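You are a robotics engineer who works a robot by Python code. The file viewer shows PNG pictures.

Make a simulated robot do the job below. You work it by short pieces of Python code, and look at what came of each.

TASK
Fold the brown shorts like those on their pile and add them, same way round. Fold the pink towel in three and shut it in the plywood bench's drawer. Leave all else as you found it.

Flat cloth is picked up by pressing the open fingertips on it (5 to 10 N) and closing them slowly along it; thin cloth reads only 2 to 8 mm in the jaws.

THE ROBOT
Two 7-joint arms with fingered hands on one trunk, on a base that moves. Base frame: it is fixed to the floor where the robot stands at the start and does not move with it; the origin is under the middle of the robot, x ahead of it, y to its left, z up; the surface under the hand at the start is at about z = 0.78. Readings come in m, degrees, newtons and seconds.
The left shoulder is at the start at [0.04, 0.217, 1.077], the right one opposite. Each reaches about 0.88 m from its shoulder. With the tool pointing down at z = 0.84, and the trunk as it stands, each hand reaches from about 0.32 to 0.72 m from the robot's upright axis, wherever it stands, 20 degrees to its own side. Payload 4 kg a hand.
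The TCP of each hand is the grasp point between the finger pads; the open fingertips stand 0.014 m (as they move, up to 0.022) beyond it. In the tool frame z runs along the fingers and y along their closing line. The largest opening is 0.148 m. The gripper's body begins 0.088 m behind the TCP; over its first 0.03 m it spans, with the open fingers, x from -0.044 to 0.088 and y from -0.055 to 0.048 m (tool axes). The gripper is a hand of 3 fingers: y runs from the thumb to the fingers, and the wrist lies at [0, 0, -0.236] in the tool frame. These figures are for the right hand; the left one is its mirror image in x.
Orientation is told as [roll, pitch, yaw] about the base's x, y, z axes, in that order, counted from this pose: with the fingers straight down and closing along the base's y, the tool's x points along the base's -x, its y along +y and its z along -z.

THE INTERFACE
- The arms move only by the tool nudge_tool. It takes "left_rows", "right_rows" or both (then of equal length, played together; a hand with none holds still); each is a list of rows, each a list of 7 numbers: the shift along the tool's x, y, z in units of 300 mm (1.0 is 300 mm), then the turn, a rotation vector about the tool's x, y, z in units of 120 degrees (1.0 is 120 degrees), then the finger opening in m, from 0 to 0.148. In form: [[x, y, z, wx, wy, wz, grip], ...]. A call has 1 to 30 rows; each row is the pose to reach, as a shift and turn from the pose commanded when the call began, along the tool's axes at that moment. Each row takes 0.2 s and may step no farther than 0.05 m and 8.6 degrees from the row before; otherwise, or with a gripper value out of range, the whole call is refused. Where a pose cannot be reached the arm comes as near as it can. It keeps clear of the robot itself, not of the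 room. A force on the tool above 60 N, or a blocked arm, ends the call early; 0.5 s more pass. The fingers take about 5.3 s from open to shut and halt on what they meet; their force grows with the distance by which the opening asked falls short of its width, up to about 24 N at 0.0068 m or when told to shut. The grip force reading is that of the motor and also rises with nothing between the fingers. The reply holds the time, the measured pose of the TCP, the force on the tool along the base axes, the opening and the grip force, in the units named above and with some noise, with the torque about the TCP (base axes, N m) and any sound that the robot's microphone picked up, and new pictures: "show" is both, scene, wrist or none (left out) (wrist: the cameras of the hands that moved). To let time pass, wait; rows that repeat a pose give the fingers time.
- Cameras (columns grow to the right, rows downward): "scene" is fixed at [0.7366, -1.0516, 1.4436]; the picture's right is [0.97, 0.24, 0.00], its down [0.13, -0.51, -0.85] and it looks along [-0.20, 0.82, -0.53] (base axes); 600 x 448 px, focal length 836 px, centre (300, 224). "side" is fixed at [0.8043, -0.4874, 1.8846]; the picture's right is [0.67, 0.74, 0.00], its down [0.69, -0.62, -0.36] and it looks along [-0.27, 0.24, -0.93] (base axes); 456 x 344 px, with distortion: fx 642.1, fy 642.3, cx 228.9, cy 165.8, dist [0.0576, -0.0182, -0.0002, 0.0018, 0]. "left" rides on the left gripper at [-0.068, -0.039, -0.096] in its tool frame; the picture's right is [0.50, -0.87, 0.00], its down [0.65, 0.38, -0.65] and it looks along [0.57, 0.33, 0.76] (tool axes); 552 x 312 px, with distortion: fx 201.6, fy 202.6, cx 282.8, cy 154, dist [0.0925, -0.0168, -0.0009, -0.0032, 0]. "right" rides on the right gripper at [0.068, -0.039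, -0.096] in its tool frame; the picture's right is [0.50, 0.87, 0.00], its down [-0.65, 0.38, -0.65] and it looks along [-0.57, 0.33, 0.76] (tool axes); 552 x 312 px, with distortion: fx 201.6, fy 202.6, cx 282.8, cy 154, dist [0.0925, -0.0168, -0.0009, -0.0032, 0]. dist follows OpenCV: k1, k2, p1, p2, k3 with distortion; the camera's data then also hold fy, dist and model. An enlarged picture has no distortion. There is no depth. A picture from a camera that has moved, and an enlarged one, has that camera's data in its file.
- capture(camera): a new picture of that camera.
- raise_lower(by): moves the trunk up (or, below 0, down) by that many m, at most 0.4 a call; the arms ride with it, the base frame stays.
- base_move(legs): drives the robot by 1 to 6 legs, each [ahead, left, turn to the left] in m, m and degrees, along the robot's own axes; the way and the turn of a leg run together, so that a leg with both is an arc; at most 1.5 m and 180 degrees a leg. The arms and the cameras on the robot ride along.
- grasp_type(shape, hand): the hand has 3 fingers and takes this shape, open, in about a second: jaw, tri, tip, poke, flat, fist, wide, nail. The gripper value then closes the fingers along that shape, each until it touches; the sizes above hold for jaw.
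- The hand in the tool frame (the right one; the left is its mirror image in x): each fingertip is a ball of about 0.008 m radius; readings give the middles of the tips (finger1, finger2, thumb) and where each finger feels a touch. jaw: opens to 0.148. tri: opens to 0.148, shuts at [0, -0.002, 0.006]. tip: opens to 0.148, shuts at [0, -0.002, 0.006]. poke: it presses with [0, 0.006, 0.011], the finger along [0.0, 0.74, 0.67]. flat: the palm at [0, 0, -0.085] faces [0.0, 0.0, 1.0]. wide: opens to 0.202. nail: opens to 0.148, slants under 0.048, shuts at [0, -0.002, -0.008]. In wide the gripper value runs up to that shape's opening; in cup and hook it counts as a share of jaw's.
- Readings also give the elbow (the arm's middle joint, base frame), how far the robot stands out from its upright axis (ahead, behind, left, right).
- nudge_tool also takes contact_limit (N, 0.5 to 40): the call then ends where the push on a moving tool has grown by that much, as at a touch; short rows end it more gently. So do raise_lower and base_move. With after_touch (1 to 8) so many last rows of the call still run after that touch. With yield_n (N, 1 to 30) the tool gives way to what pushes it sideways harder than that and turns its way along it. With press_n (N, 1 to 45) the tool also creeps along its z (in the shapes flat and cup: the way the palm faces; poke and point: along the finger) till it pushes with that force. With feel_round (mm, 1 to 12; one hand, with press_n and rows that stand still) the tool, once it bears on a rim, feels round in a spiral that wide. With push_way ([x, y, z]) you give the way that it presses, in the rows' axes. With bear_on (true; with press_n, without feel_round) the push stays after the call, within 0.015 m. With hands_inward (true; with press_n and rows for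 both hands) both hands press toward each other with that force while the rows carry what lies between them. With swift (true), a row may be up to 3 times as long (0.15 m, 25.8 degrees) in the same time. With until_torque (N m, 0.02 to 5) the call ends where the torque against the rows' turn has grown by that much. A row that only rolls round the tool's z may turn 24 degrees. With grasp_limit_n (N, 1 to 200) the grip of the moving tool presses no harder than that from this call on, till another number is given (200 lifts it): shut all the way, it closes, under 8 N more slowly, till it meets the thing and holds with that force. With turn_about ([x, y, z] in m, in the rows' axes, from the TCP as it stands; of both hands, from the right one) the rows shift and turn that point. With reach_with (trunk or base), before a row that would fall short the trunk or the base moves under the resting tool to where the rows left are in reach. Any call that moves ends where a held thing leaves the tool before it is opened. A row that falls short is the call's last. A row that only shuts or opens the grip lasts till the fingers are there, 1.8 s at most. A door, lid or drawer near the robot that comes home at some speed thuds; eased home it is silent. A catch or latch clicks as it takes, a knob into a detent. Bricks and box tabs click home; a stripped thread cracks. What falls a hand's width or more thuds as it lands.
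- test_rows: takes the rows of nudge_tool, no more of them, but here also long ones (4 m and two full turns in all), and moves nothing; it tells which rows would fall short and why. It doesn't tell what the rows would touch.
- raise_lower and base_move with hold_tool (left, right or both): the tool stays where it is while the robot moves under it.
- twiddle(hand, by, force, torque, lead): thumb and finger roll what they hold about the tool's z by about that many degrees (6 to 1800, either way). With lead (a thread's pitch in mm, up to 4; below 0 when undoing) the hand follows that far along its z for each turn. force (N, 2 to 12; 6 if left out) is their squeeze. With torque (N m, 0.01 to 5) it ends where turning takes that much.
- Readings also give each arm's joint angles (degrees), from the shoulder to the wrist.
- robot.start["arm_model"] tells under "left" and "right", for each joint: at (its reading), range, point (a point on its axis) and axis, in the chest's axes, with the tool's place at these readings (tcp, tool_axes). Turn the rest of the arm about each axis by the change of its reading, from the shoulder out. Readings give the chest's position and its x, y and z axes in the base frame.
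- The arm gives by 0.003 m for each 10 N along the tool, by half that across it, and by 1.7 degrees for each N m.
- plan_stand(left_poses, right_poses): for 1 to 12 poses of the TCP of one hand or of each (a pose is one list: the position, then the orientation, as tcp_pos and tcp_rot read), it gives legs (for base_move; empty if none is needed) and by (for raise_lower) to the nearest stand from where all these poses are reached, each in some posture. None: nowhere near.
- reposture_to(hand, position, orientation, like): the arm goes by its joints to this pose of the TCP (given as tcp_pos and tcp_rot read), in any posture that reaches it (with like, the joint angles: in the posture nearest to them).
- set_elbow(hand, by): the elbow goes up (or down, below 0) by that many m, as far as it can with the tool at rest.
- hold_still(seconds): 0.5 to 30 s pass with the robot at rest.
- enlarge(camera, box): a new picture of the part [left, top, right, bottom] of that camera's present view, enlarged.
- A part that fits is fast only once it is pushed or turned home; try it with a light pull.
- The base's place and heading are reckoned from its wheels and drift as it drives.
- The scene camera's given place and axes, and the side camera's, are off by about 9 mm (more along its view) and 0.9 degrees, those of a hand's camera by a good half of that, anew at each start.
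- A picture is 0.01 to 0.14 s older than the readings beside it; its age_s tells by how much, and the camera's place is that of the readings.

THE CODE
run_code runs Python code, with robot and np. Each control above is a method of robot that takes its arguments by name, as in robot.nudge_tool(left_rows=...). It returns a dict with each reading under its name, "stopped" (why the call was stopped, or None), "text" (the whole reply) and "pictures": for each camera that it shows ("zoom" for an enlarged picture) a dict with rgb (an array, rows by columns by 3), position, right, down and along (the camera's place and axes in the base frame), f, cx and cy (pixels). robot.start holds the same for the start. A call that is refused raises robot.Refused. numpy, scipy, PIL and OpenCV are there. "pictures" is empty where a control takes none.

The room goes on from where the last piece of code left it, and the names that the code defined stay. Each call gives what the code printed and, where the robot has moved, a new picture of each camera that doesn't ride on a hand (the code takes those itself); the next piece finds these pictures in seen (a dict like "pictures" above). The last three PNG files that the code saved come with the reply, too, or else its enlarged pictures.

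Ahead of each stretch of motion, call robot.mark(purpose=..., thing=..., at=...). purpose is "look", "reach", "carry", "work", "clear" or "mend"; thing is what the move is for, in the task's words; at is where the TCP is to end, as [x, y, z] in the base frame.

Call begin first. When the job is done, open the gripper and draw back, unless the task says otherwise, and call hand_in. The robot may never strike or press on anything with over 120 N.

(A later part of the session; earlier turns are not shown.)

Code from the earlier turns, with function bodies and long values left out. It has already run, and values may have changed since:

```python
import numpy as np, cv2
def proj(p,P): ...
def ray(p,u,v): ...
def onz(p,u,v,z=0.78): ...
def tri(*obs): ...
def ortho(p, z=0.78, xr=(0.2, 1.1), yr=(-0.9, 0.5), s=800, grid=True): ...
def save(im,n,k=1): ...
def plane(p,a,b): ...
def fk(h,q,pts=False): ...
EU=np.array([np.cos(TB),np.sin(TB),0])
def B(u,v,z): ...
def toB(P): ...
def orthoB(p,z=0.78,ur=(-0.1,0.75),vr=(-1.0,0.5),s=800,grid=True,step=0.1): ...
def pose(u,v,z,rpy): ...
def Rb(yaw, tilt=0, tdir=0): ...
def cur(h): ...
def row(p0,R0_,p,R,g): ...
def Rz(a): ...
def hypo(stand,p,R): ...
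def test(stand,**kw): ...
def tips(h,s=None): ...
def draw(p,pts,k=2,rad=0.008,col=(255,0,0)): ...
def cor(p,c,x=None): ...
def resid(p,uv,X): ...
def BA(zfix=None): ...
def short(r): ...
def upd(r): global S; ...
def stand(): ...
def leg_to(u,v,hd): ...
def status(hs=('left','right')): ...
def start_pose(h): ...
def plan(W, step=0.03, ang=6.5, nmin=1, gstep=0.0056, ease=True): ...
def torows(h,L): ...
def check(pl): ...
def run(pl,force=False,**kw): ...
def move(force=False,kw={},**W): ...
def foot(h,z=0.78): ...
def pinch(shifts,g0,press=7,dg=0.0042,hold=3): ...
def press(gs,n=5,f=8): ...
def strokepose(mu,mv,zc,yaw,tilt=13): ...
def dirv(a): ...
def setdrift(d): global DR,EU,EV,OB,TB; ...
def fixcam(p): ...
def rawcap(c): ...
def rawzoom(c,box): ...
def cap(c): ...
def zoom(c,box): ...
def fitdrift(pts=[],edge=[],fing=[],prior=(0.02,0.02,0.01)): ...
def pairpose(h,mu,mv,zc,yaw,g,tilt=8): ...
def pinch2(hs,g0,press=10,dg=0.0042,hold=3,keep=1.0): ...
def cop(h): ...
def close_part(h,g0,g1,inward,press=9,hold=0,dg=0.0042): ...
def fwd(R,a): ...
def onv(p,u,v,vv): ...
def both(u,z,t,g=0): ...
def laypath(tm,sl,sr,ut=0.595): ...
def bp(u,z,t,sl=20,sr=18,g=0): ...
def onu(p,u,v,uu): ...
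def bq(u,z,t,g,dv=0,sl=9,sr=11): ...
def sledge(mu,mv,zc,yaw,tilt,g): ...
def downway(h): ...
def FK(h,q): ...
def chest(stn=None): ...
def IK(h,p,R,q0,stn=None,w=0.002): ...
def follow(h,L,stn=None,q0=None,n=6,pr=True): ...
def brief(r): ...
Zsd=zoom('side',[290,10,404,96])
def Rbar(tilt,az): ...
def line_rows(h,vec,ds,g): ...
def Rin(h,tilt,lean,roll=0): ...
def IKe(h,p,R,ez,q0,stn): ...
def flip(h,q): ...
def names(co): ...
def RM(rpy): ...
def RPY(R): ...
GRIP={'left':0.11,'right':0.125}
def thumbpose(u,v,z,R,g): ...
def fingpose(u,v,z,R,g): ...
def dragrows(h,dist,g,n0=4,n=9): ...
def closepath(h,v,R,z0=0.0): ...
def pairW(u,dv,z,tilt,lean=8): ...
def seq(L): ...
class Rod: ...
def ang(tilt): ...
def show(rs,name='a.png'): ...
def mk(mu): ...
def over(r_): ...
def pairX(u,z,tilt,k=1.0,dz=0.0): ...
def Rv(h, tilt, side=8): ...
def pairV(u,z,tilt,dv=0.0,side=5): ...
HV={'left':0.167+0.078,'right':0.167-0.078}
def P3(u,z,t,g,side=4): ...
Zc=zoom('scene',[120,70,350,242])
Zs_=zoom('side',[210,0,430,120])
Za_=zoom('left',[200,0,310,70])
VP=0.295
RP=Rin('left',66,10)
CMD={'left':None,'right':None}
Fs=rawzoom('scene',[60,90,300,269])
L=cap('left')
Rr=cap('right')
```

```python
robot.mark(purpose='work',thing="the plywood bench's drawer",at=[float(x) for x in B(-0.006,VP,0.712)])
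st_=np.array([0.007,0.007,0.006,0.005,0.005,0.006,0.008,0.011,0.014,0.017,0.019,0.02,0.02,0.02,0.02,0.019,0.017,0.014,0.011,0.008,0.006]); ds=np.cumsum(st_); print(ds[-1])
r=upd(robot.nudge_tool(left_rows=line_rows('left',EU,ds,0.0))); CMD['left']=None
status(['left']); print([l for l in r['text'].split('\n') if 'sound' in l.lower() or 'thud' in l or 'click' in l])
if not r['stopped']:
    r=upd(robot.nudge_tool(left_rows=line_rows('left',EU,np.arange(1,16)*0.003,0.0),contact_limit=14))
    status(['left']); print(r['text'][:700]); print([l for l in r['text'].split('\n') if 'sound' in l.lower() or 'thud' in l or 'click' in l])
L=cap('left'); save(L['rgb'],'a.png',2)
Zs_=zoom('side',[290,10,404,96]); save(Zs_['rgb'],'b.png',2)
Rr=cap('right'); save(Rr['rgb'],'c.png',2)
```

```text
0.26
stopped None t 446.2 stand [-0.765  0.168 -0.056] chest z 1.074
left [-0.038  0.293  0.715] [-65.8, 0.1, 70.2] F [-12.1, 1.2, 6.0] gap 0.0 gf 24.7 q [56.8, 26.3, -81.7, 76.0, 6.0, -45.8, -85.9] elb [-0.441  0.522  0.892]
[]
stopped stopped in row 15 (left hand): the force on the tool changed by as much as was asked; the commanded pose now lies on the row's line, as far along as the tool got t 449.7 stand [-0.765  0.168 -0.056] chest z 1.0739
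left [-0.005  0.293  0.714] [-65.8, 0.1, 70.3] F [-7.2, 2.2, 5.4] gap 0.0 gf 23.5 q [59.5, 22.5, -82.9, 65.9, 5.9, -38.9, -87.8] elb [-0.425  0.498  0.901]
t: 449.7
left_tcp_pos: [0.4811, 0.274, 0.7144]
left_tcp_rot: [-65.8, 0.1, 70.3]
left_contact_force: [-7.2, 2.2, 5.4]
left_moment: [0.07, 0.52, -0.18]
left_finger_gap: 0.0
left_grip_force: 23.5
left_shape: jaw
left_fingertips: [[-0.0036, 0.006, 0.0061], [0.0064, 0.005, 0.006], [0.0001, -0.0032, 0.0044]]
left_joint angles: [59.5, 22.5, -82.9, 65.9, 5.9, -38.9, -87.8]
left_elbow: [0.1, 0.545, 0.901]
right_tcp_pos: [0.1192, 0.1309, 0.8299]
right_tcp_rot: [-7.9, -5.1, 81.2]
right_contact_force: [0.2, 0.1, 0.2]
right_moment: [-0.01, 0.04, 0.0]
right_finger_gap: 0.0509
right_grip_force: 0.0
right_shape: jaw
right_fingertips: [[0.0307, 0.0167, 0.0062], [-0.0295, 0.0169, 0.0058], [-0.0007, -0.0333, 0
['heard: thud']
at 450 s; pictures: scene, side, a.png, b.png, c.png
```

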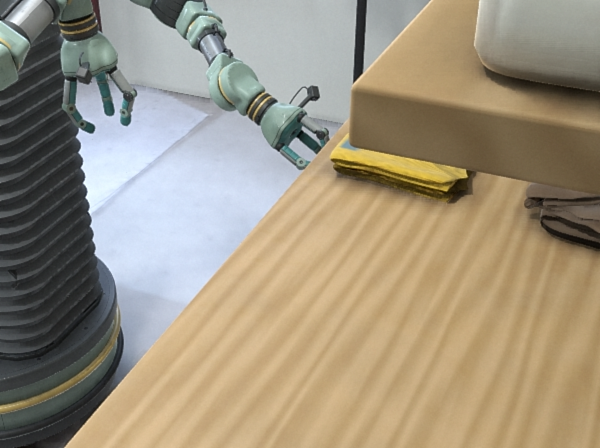

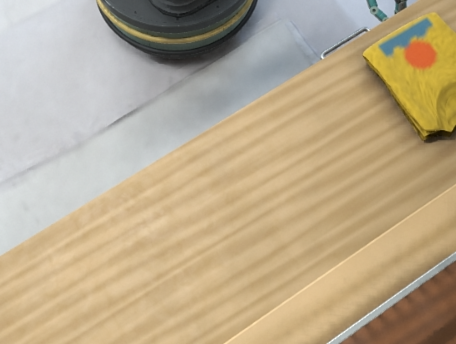

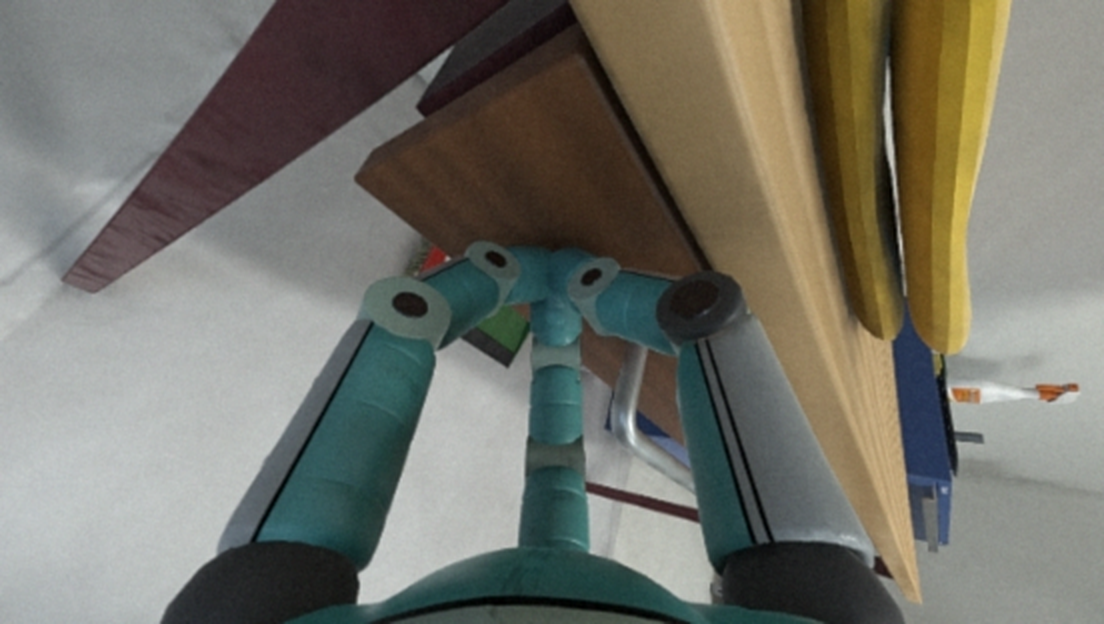

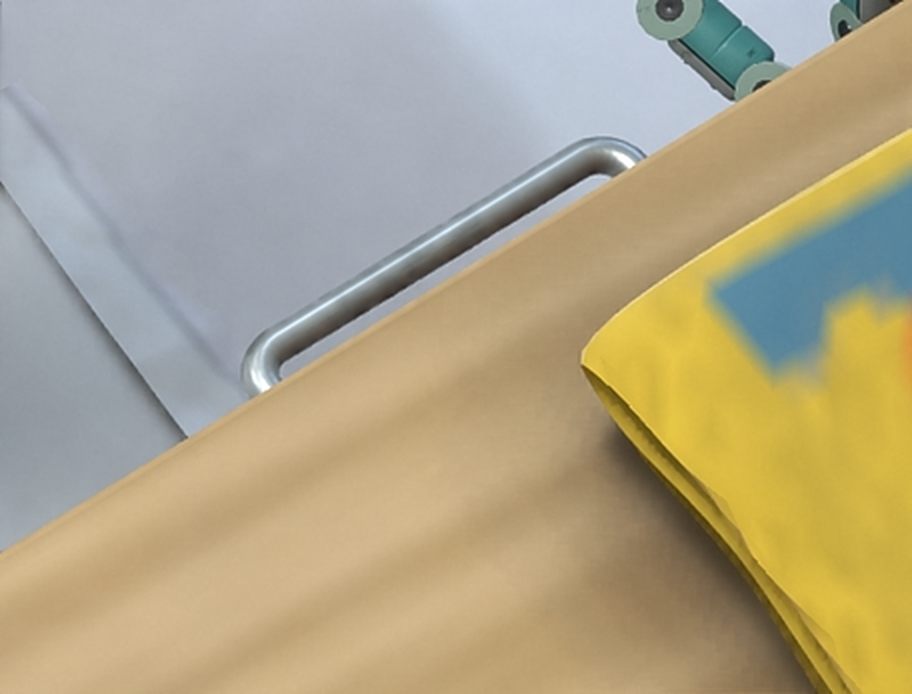

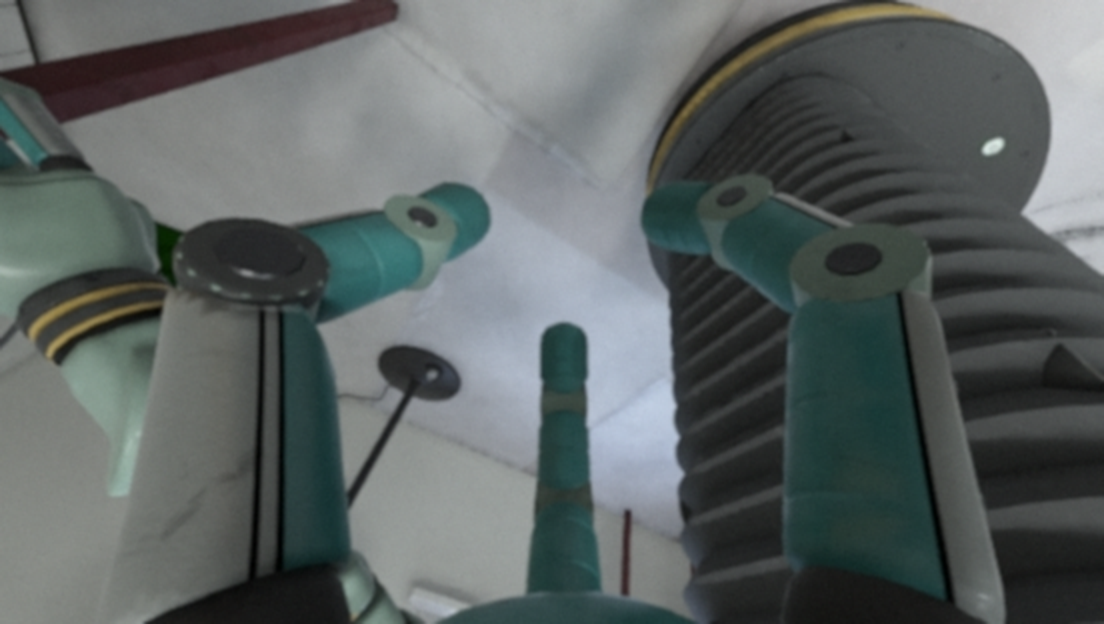

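```python
CMD={'left':None,'right':None}; GRIP['left']=0.0
robot.mark(purpose='clear',thing="the plywood bench's drawer",at=[float(x) for x in B(-0.24,0.33,0.90)])
r=move(left=[(B(-0.075,0.30,0.725),RP,0.005),(B(-0.17,0.315,0.80),Rin('left',58,4),0.04),(B(-0.24,0.33,0.90),Rin('left',52,-4),0.07)],step=0.025)
status()
Zs2=zoom('side',[290,10,404,96]); print('diff to before opening',np.abs(Zs2['rgb'].astype(float)-Zsd['rgb']).mean()); save(np.hstack([Zsd['rgb'],Zs2['rgb']]),'a.png',1.4)
L=cap('left'); save(L['rgb'],'b.png',2)
Zc=zoom('scene',[310,110,600,326]); save(Zc['rgb'],'c.png',2)
```

```text
stopped None t 454.4 stand [-0.765  0.168 -0.056] chest z 1.0739
left [-0.239  0.332  0.898] [-52.3, -0.1, 84.7] F [2.3, 0.4, 0.6] gap 0.0693 gf 0.2 q [64.4, 36.4, -65.4, 135.9, 78.3, -138.4, -49.5] elb [-0.443  0.581  0.952]
right [-0.339  0.093  0.83 ] [-7.9, -5.1, 81.3] F [0.7, 0.2, -0.5] gap 0.0509 gf 0.1 q [71.9, 28.0, -69.1, 122.2, 120.9, -129.7, -45.7] elb [-0.404 -0.193  0.981]
diff to before opening 16.31698181573049
at 454 s; pictures: scene, side, a.png, b.png, c.png
```

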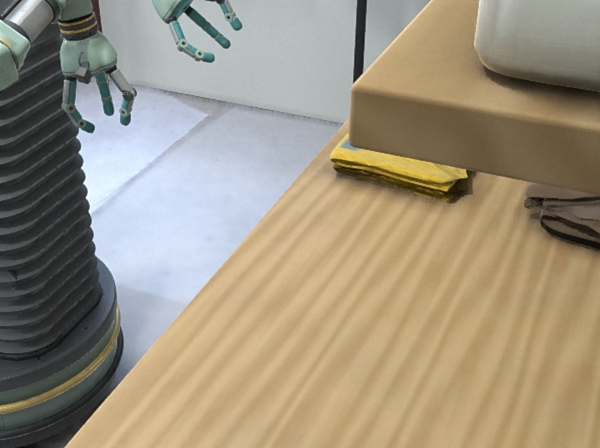

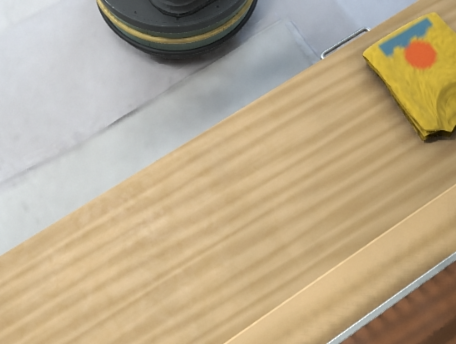

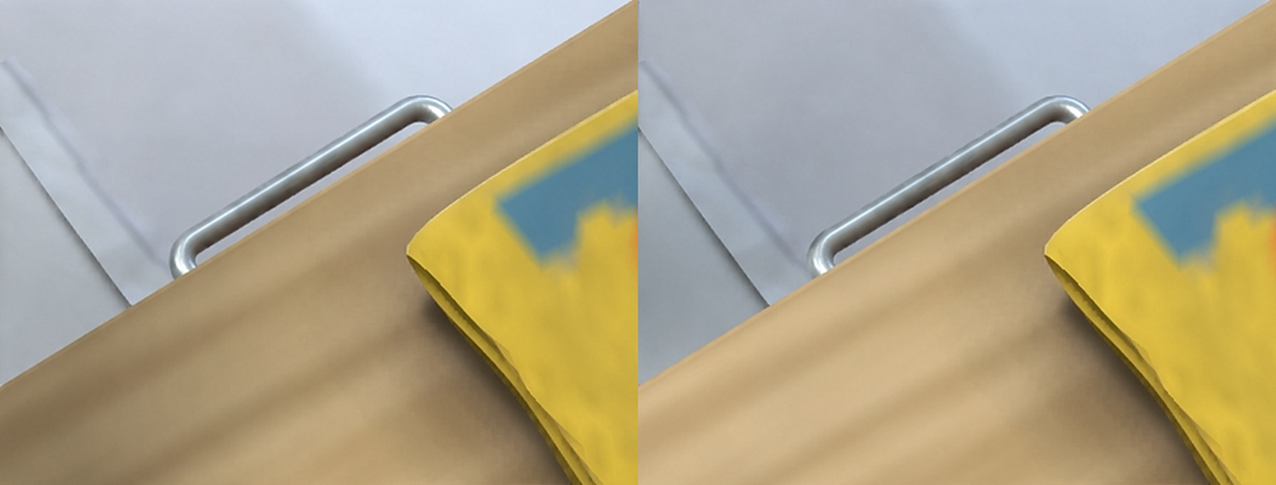

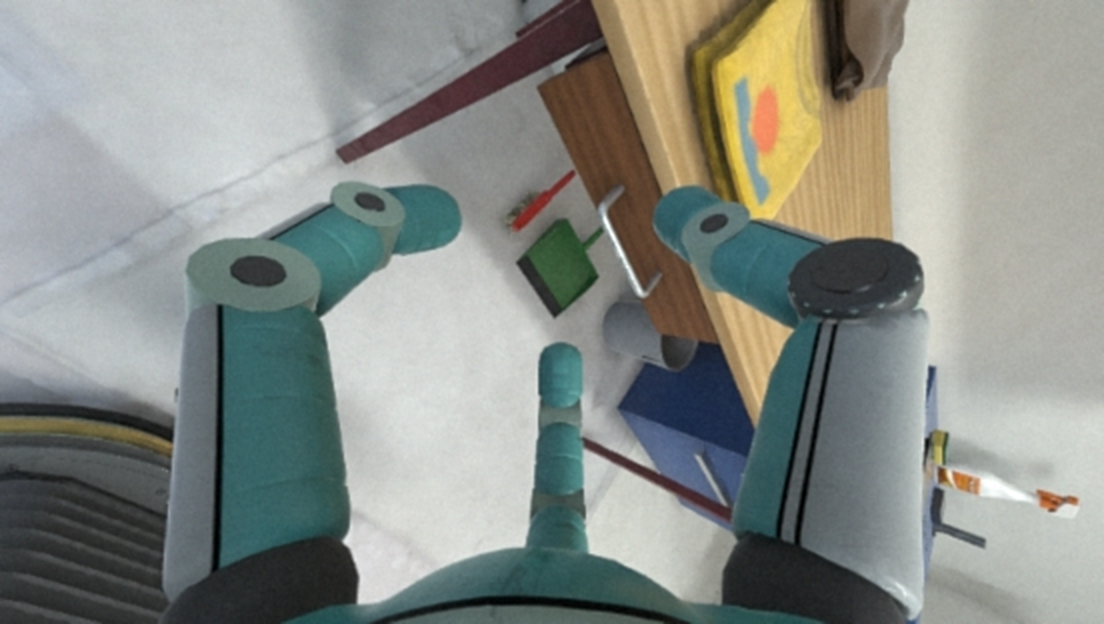

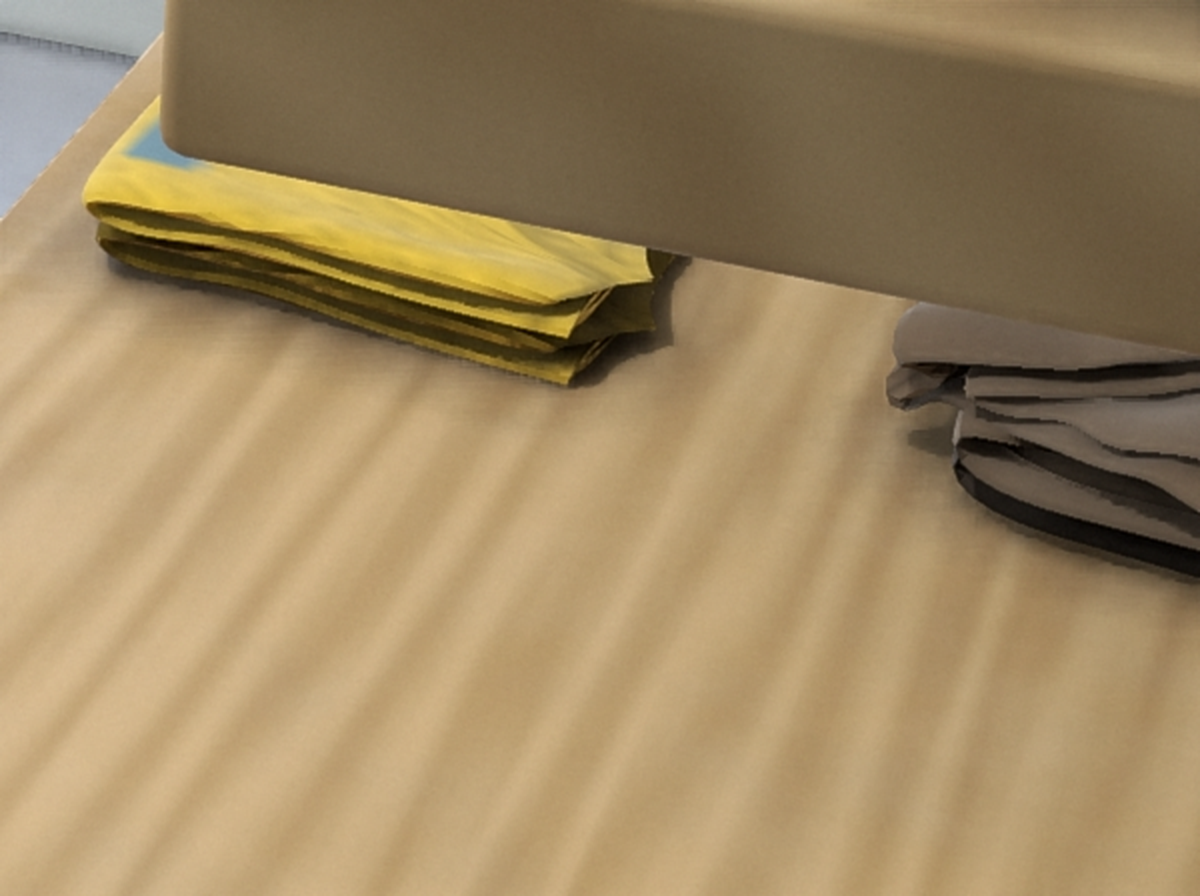

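Request:
hand_in()

```text
Handed in.
```

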